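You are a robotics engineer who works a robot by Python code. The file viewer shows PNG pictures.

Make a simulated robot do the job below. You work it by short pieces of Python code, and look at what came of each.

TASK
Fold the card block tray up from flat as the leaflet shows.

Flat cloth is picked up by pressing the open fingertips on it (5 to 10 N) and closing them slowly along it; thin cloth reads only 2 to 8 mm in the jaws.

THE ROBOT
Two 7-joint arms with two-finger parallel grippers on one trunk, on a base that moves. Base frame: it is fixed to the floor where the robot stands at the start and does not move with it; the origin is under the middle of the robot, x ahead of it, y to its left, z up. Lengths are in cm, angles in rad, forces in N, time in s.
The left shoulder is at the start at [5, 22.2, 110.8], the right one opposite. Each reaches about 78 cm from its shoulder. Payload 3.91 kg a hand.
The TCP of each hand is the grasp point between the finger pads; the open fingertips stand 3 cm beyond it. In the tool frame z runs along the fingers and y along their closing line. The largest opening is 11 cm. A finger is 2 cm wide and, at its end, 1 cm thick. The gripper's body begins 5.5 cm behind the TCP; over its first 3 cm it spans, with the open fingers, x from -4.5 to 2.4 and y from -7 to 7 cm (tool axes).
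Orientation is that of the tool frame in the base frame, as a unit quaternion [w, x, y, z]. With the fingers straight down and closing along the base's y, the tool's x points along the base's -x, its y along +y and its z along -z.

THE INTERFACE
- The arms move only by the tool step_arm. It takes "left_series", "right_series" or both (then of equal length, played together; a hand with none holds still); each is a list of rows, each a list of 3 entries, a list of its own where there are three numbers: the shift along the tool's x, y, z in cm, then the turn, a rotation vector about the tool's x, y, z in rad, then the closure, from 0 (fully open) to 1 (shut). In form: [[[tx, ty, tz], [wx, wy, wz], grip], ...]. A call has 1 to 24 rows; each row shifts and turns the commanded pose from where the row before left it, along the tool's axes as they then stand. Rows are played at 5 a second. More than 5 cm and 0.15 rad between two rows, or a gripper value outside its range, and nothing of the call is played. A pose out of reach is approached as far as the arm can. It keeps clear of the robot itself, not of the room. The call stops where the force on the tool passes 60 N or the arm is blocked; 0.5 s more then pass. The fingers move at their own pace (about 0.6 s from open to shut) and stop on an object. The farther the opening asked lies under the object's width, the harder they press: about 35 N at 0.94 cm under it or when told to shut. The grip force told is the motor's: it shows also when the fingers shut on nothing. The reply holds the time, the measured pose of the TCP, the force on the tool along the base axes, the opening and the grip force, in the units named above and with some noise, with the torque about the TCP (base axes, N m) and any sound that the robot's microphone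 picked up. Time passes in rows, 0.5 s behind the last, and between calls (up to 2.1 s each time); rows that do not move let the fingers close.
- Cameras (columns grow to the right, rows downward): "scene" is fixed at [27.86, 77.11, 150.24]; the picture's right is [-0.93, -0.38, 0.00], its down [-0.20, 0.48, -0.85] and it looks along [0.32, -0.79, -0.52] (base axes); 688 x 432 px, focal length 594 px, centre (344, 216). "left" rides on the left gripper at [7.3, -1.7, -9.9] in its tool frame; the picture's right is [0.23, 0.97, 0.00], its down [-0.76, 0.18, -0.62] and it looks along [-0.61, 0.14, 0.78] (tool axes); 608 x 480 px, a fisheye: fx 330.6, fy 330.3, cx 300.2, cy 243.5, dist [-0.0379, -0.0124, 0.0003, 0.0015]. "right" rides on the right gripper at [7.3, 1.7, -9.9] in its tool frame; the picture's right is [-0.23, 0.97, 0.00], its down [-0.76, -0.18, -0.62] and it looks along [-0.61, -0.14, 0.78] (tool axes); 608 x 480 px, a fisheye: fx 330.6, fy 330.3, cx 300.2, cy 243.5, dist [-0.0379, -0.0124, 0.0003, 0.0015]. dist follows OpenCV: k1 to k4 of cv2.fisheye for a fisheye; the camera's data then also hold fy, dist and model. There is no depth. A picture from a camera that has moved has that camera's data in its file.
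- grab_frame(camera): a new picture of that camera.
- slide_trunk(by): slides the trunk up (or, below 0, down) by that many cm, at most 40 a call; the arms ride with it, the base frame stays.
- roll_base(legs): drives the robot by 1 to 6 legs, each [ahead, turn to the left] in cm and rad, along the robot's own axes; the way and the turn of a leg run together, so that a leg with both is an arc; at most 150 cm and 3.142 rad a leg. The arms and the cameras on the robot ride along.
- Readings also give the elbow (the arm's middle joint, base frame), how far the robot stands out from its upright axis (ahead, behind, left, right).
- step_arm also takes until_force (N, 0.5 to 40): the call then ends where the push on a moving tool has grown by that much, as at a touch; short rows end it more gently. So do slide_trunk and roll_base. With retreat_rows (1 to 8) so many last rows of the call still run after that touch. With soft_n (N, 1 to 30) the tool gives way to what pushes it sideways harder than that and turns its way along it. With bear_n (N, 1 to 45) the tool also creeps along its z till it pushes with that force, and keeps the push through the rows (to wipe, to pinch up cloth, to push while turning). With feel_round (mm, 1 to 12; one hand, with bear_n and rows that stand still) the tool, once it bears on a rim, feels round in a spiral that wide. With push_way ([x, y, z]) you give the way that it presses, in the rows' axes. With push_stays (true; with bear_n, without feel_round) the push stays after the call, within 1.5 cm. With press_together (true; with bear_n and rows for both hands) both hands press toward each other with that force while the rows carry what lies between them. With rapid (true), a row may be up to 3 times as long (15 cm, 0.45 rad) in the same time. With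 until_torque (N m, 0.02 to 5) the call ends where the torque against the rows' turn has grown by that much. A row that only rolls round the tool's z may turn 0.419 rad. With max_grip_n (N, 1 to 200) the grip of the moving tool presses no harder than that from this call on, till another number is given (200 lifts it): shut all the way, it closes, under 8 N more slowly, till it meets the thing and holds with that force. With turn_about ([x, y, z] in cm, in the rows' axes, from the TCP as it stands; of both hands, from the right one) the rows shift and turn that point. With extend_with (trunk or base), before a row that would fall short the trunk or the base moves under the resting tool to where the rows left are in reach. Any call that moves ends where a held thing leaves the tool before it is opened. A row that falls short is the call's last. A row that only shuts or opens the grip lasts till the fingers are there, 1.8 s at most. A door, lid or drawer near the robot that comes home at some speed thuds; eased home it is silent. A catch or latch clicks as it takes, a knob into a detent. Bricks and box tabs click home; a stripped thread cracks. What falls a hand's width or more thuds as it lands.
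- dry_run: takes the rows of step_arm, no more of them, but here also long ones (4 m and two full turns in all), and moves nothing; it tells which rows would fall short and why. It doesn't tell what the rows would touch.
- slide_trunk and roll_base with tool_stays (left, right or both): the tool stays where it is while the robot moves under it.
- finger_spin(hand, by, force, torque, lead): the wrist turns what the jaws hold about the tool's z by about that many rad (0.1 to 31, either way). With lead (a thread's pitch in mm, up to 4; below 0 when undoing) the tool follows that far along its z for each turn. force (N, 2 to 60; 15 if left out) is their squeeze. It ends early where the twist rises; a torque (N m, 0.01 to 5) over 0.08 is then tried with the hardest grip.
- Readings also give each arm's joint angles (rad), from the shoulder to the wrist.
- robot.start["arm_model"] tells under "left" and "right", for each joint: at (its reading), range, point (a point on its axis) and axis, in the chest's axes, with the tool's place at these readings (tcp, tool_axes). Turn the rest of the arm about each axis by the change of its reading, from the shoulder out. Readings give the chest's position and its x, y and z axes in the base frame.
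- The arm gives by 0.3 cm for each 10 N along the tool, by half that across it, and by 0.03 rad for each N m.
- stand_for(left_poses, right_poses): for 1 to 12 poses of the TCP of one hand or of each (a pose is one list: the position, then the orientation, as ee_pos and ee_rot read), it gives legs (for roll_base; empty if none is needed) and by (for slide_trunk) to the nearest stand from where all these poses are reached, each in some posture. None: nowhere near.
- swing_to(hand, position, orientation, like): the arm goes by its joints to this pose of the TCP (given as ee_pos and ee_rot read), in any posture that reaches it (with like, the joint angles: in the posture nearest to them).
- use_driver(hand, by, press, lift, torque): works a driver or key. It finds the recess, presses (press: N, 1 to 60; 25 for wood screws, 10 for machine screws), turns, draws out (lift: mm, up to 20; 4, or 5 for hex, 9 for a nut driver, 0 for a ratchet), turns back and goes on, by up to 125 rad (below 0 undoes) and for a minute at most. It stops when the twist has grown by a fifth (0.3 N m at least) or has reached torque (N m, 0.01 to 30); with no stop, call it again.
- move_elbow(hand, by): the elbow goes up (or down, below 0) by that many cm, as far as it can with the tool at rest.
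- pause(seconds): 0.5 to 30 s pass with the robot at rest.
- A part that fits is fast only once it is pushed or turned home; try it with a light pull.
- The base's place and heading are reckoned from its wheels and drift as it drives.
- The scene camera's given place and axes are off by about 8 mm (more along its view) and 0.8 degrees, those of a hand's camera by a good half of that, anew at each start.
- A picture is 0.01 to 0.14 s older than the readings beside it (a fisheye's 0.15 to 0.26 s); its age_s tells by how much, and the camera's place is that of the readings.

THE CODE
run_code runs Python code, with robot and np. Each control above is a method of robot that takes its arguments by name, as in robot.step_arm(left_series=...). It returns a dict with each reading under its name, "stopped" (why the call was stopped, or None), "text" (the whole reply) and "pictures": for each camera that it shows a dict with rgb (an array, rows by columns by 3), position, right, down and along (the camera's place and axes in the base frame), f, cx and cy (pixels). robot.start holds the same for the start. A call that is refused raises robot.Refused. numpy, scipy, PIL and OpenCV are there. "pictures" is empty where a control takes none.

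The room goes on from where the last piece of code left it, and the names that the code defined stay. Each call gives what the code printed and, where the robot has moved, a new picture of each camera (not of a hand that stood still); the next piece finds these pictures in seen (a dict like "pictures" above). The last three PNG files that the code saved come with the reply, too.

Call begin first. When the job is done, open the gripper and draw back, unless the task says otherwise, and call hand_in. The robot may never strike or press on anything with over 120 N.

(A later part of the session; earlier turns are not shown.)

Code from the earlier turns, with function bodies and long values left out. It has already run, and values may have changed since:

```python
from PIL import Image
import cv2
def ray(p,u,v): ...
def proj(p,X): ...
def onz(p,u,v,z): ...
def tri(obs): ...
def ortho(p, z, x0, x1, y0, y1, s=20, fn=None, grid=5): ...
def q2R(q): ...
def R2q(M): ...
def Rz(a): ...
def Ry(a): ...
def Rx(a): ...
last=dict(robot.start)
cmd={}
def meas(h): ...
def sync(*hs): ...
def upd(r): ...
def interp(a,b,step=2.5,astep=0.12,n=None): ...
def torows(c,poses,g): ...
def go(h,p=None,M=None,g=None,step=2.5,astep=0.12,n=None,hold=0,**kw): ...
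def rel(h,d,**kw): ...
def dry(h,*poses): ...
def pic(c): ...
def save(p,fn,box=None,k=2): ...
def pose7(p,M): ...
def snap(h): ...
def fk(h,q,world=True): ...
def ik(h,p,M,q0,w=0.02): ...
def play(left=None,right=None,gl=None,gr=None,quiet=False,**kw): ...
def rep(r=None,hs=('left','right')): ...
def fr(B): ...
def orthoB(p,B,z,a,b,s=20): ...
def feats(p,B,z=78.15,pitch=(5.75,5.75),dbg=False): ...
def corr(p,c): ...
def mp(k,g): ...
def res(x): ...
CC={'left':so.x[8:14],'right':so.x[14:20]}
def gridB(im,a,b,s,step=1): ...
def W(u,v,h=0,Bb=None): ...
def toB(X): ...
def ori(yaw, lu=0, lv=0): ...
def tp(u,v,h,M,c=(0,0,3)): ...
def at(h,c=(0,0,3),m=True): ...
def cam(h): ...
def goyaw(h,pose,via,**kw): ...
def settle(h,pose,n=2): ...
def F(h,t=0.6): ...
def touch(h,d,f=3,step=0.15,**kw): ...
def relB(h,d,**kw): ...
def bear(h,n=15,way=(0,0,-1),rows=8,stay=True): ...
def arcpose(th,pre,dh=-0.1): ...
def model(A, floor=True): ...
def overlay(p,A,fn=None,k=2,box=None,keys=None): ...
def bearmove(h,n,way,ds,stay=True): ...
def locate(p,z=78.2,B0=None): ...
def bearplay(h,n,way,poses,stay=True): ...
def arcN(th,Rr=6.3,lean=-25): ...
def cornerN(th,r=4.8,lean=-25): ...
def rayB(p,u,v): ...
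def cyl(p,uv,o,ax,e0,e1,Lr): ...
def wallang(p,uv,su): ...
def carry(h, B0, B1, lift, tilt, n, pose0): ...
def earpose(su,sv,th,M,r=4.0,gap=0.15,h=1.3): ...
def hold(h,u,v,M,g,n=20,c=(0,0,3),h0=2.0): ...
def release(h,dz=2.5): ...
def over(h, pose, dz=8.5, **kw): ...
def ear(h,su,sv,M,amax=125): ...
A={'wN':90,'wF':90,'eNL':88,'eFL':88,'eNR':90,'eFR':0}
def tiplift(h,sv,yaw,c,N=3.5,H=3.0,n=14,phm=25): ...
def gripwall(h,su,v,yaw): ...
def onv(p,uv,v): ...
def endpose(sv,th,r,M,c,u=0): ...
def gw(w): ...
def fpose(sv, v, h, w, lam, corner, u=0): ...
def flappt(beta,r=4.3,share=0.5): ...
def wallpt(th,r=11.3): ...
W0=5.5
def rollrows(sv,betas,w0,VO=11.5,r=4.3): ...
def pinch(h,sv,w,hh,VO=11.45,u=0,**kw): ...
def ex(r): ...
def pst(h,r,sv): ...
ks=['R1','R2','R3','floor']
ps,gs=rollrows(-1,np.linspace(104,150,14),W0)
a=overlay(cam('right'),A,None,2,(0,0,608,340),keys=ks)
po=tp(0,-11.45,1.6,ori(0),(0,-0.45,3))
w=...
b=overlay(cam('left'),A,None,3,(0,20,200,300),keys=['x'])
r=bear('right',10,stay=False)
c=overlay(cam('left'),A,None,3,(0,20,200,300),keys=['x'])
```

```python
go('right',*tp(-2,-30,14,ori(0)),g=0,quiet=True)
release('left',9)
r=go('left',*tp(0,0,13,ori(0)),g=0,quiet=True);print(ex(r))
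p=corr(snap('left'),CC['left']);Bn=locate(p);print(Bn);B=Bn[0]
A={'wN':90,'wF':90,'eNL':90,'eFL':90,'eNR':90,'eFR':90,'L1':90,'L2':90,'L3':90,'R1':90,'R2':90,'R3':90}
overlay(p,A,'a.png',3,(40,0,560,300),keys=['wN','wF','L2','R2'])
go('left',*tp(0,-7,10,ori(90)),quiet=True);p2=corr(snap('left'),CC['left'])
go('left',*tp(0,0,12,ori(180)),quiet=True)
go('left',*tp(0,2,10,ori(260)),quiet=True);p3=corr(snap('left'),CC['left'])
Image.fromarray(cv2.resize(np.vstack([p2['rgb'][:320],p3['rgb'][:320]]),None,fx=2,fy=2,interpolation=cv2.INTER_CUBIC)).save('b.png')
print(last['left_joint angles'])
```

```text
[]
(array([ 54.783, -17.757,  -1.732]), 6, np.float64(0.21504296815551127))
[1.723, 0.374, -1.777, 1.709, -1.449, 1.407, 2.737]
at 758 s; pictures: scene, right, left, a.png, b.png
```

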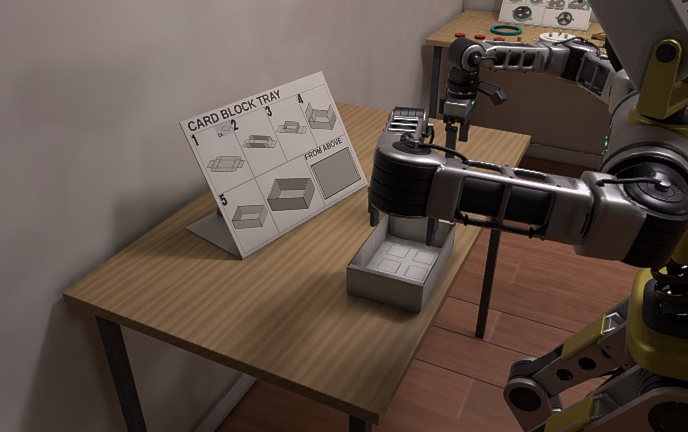

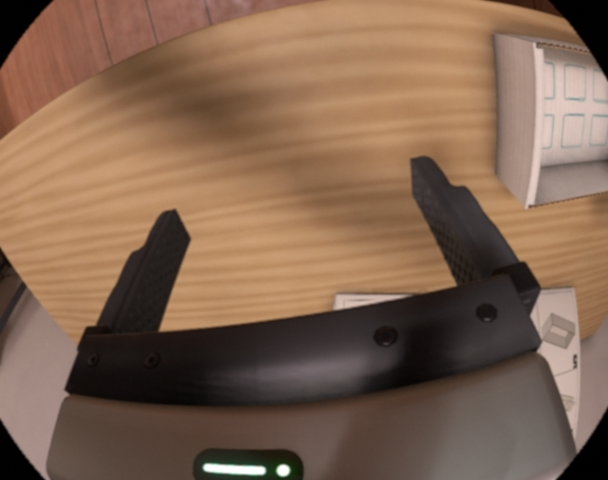

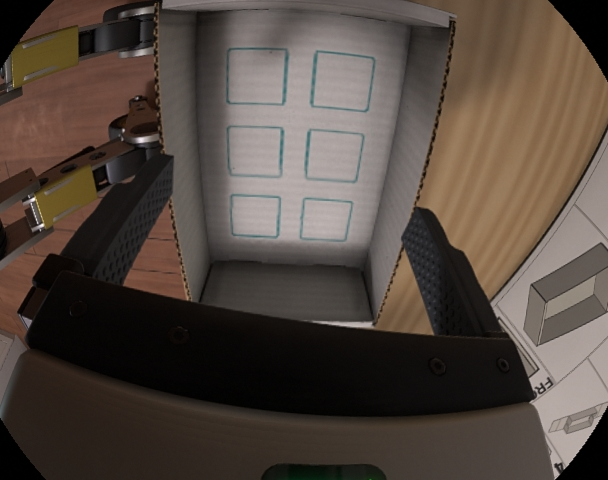

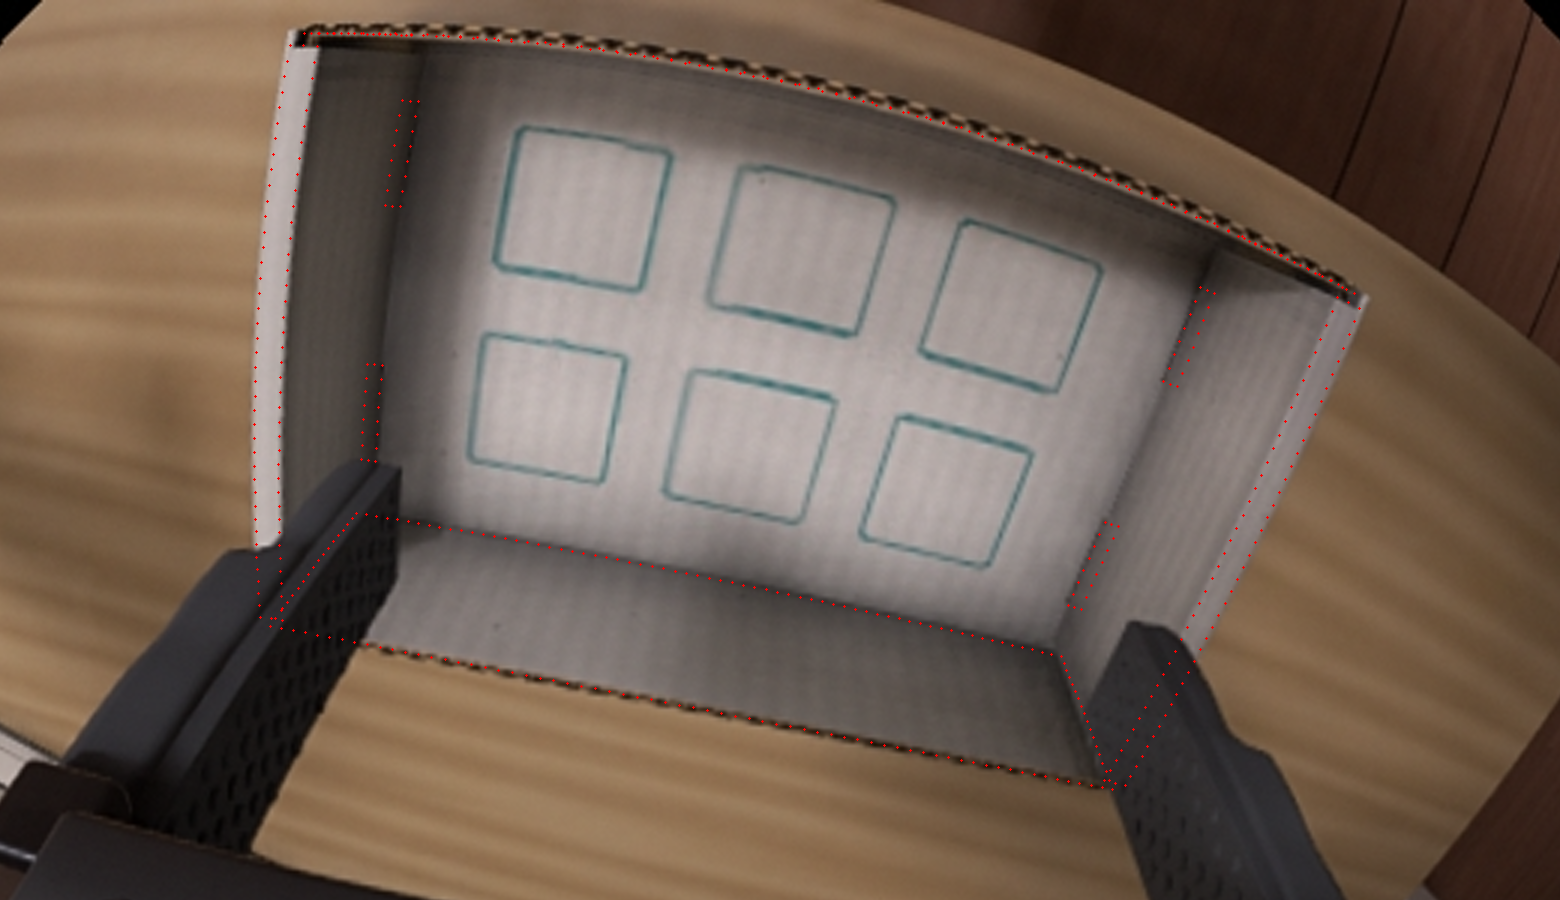

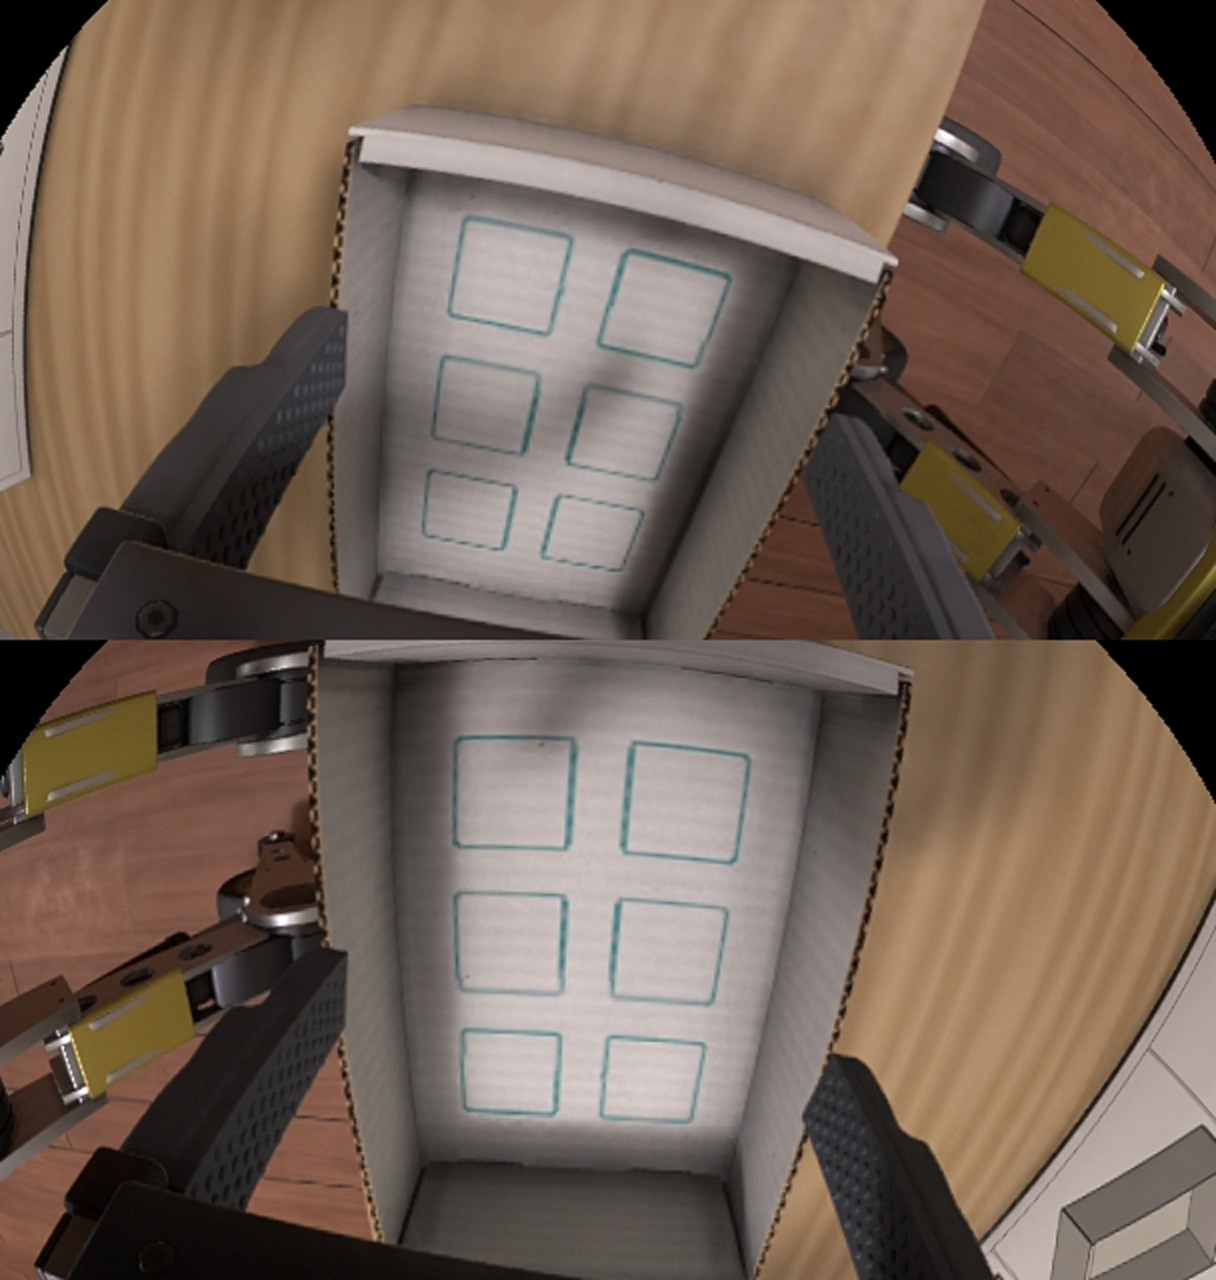

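```python
sync()
go('left',*tp(7.1,0,9,ori(270)),g=0.7,quiet=True)
pose0=gripwall('left',1,0,270)
B0=B.copy();B1=np.array([63.0,-19.3,-183.0]);Bm=np.array([58,-18,-92.])
I3=np.eye(3)
up=carry('left',B0,B0,2,I3,1,pose0);pm=carry('left',B0,Bm,0,I3,1,pose0)[0]
path=carry('left',B0,Bm,2,I3,20,pose0)+carry('left',Bm,B1,2,I3,20,pm)
dry('left',*(up+path[1::2]))
r=go('left',*up[0],step=0.4);
```

```text
L [ 61.74 -18.04  82.97] d [-0.05  0.02  0.06] z [-0.  0. -1.] y [ 1.   -0.03 -0.  ] F [0.2, 0.2, 1.4] w 0.23 21.6
R [ 52.14 -47.76  94.9 ] d [-0.01  0.    0.  ] z [-0.  0. -1.] y [ 0.03  1.   -0.  ] F [-0.3, -0.2, -0.6] w 10.96 0.0
every row is in reach
L [ 61.92 -17.84  84.98] d [0.04 0.13 0.03] z [ 0.  0. -1.] y [ 1.   -0.03  0.  ] F [0.2, -0.2, -0.2] w 0.23 21.8
R [ 52.14 -47.76  94.9 ] d [-0.01  0.    0.  ] z [-0.  0. -1.] y [ 0.03  1.   -0.  ] F [0.5, 0.2, 0.0] w 10.96 0.0
at 767 s; pictures: scene, left
```

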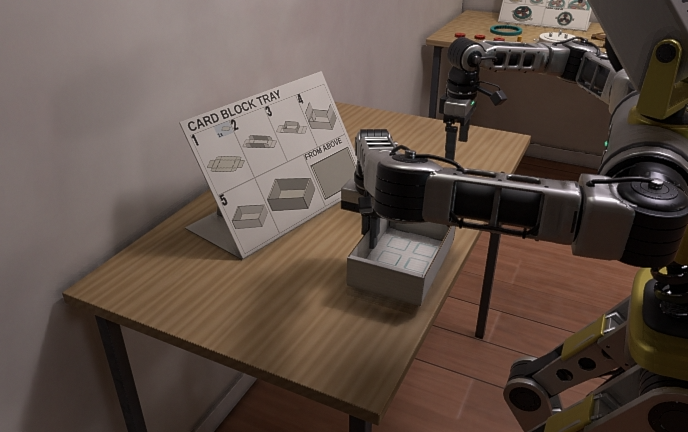

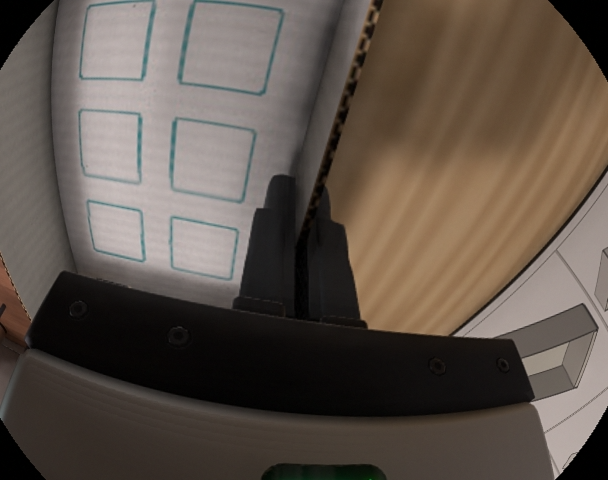

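```python
r=play(left=path,quiet=True);print(r['stopped'],ex(r))
pend=carry('left',B0,B1,0.0,I3,1,pose0)[0]
r=go('left',*pend,step=0.2,until_force=3,quiet=True);print(ex(r),meas('left')[0]-pend[0])
r=play(left=[cmd['left']]*4,gl=0.7,quiet=True);print(ex(r));sync()
B=np.array([63.0,-19.3,-3.0])
r=relB('left',[0,0,8],quiet=True,step=1);print(ex(r))
go('left',*tp(-1,0,12,ori(0)),g=0,quiet=True)
upd(robot.pause(seconds=5))
p=corr(snap('left'),CC['left']);Bn=locate(p);print(Bn);B=Bn[0]
overlay(p,A,'a.png',3,(40,0,560,300),keys=['wN','wF','L2','R2']);save(p,'b.png',(60,0,520,260),3.4)
```

```text
None []
[] [ 0.13  -0.072  0.03 ]
[]
[]
(array([ 63.158, -19.432,  -2.277]), 6, np.float64(0.38555457806449356))
at 790 s; pictures: scene, left, a.png, b.png
```

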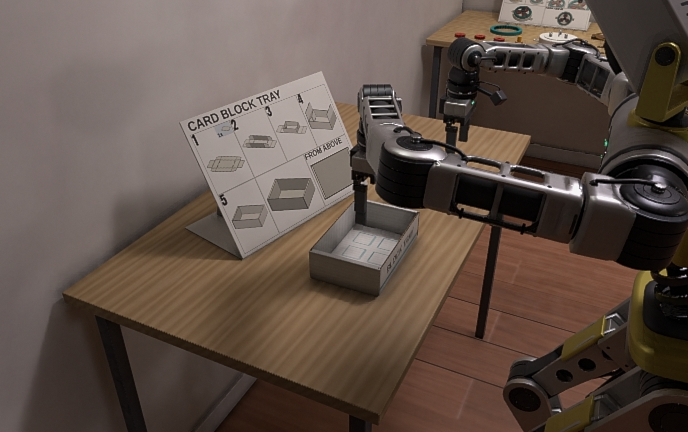

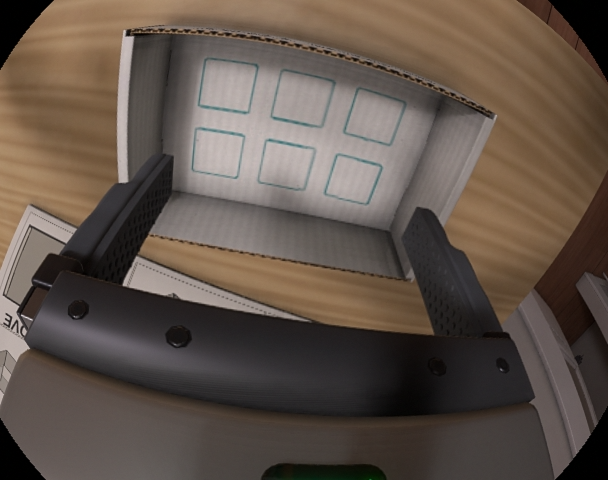

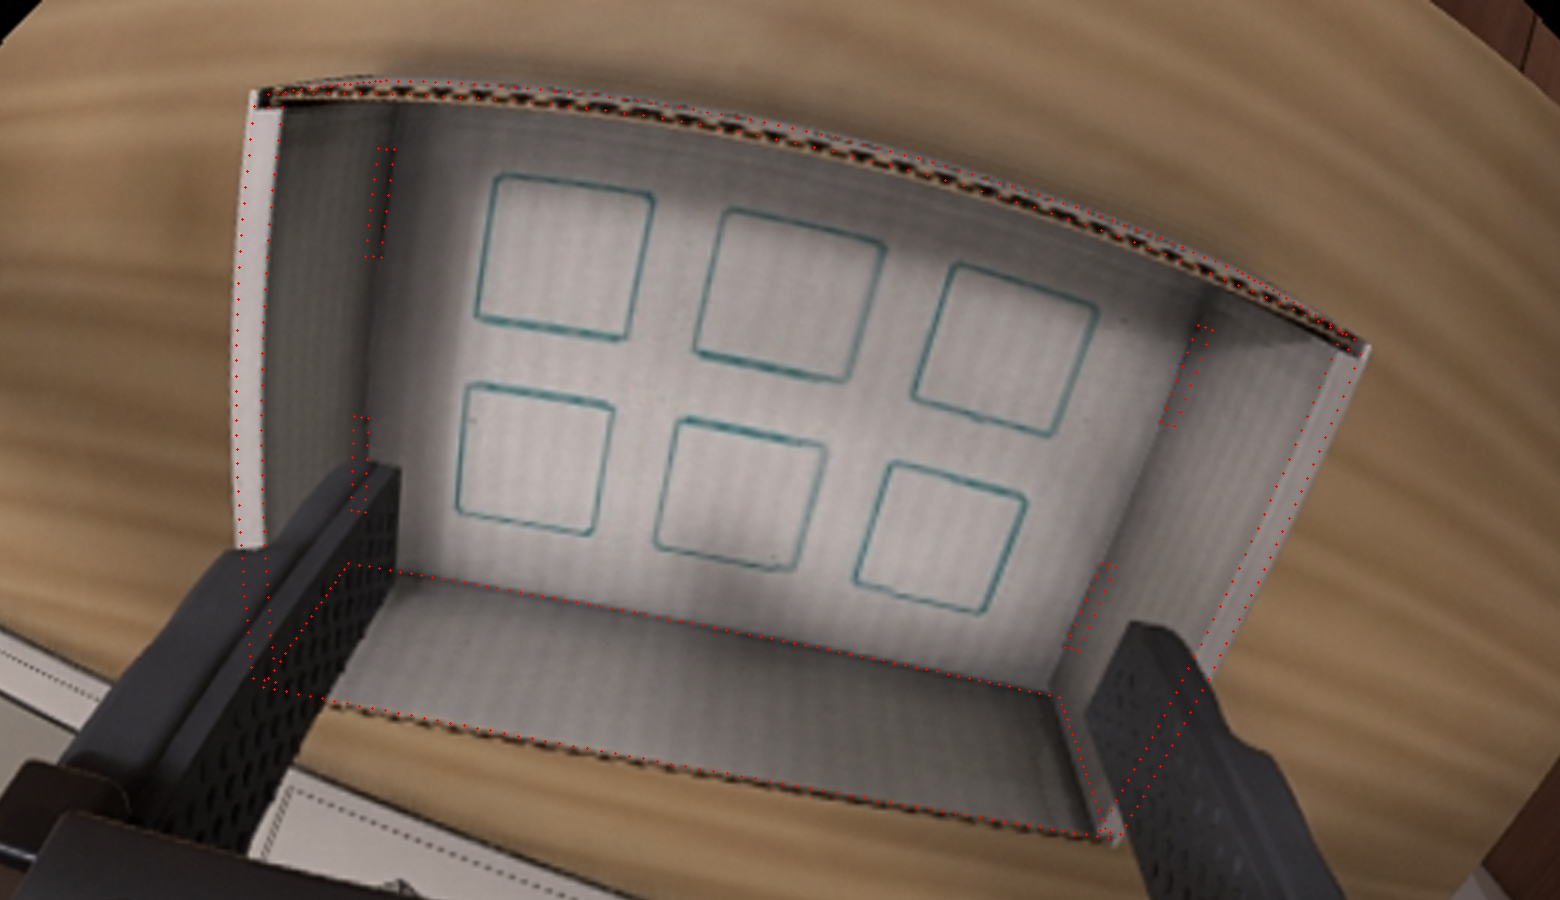

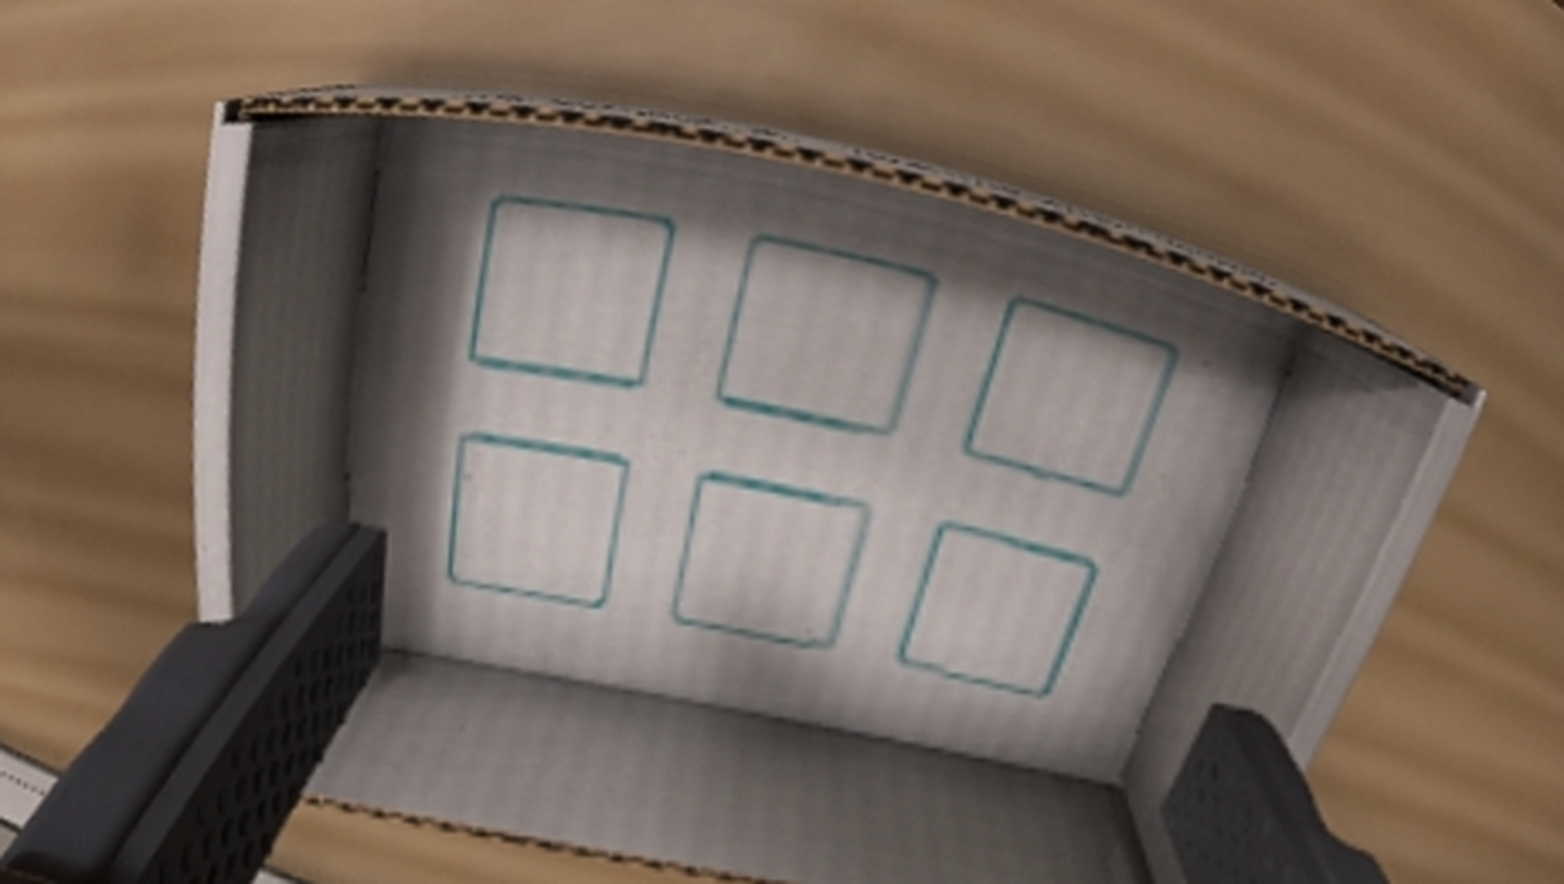

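```python
sync()
for h,sv,park in (('left',1,[45,14,102]),('right',-1,[45,-50,102])):
    go(h,*tp(0,sv*10.7,10,ori(0)),g=1,quiet=True)
    po=tp(0,sv*10.7,7.7,ori(0));go(h,*po,quiet=True,hold=2);settle(h,po)
    r=touch(h,[0,0,-1.6],f=4,step=0.12);print(at(h),ex(r)[:1])
    release(h,5)
    go(h,park,ori(0),g=0,quiet=True)
r=upd(robot.pause(seconds=10));rep(r)
s=pic('scene');save(s,'a.png',(160,50,480,330),4)
```

```text
[ 0.044 10.606  6.69 ] ["stopped in row 12 (left hand): the force on the tool changed by as much as was asked; the commanded pose now lies on the row's line, as far along as the tool got"]
[  0.027 -10.701   6.75 ] ["stopped in row 12 (right hand): the force on the tool changed by as much as was asked; the commanded pose now lies on the row's line, as far along as the tool got"]
L [ 44.93  13.89 102.04] d [-0.07 -0.11  0.04] z [ 0.    0.01 -1.  ] y [0.04 1.   0.01] F [0.5, -0.3, 0.2] w 10.97 0.0
R [ 44.95 -49.89 101.94] d [-0.05  0.11 -0.06] z [-0. -0. -1.] y [ 0.05  1.   -0.  ] F [0.1, -0.4, -0.6] w 11.01 0.1
at 824 s; pictures: scene, right, left, a.png
```

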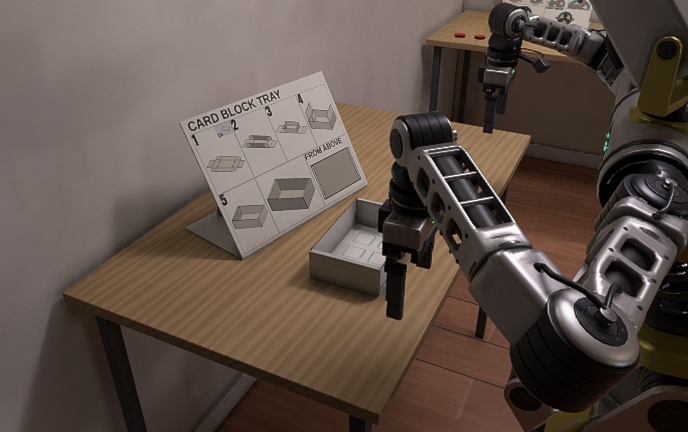

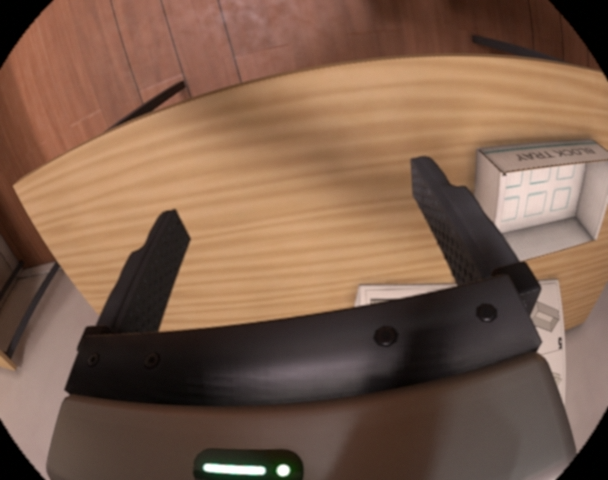

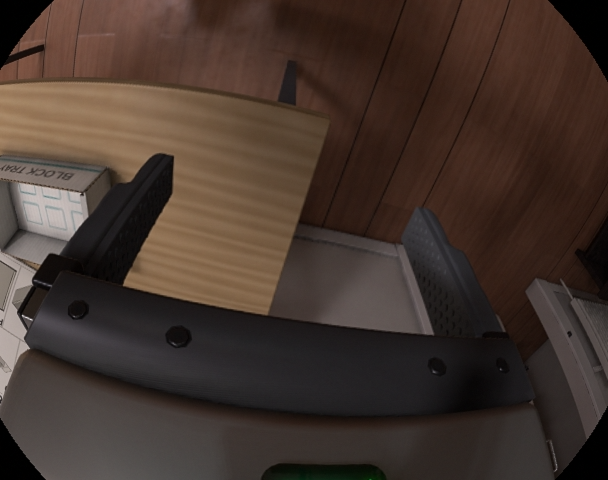

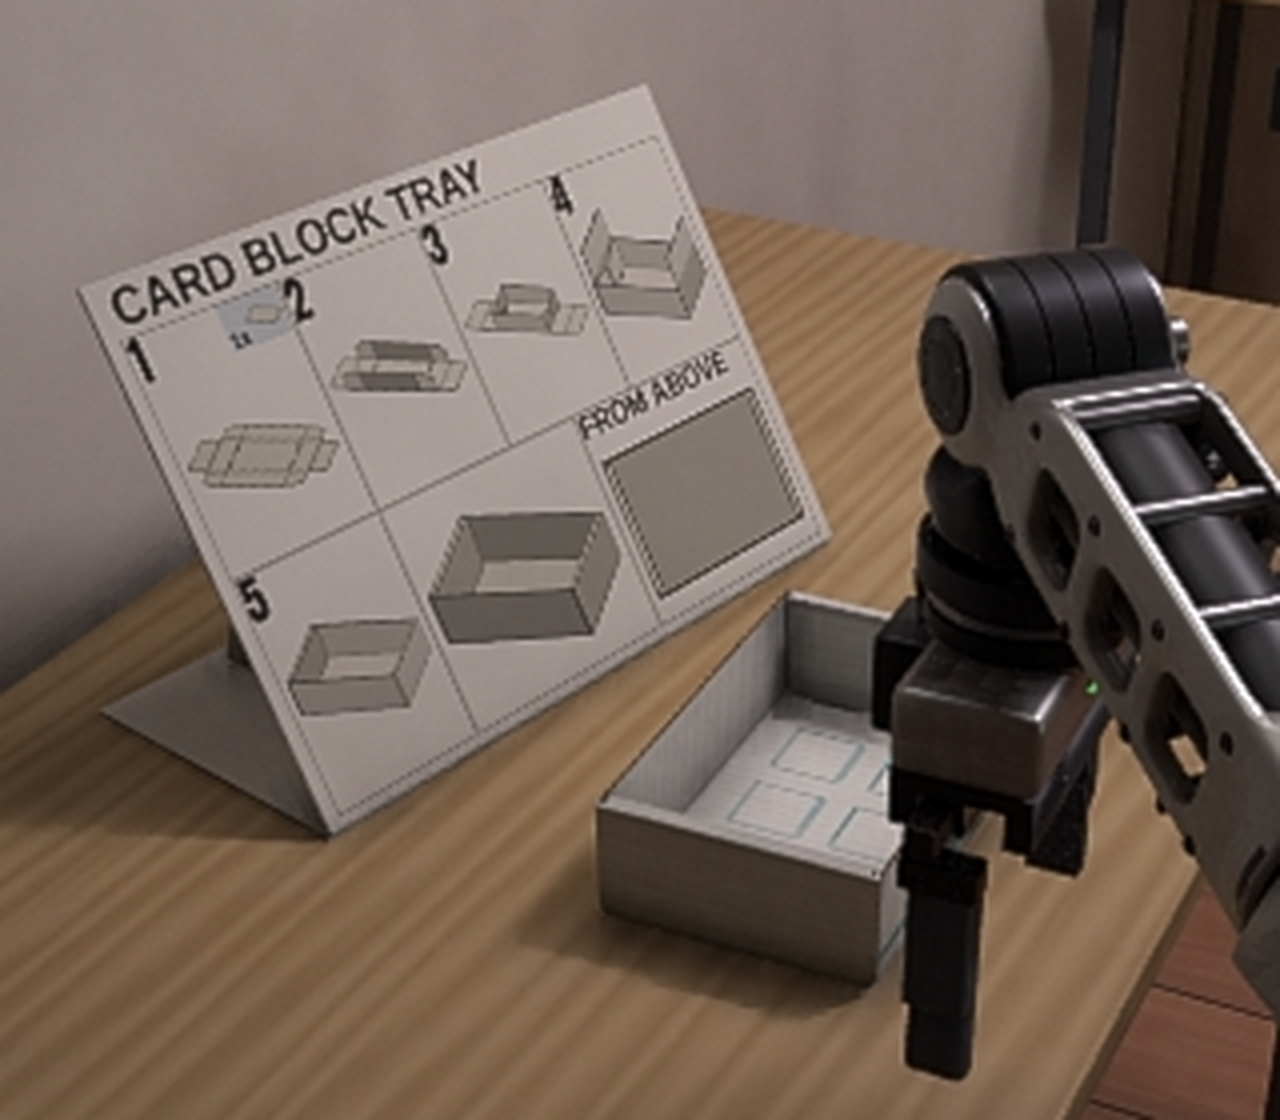

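Request:
hand_in()

```text
Handed in.
```

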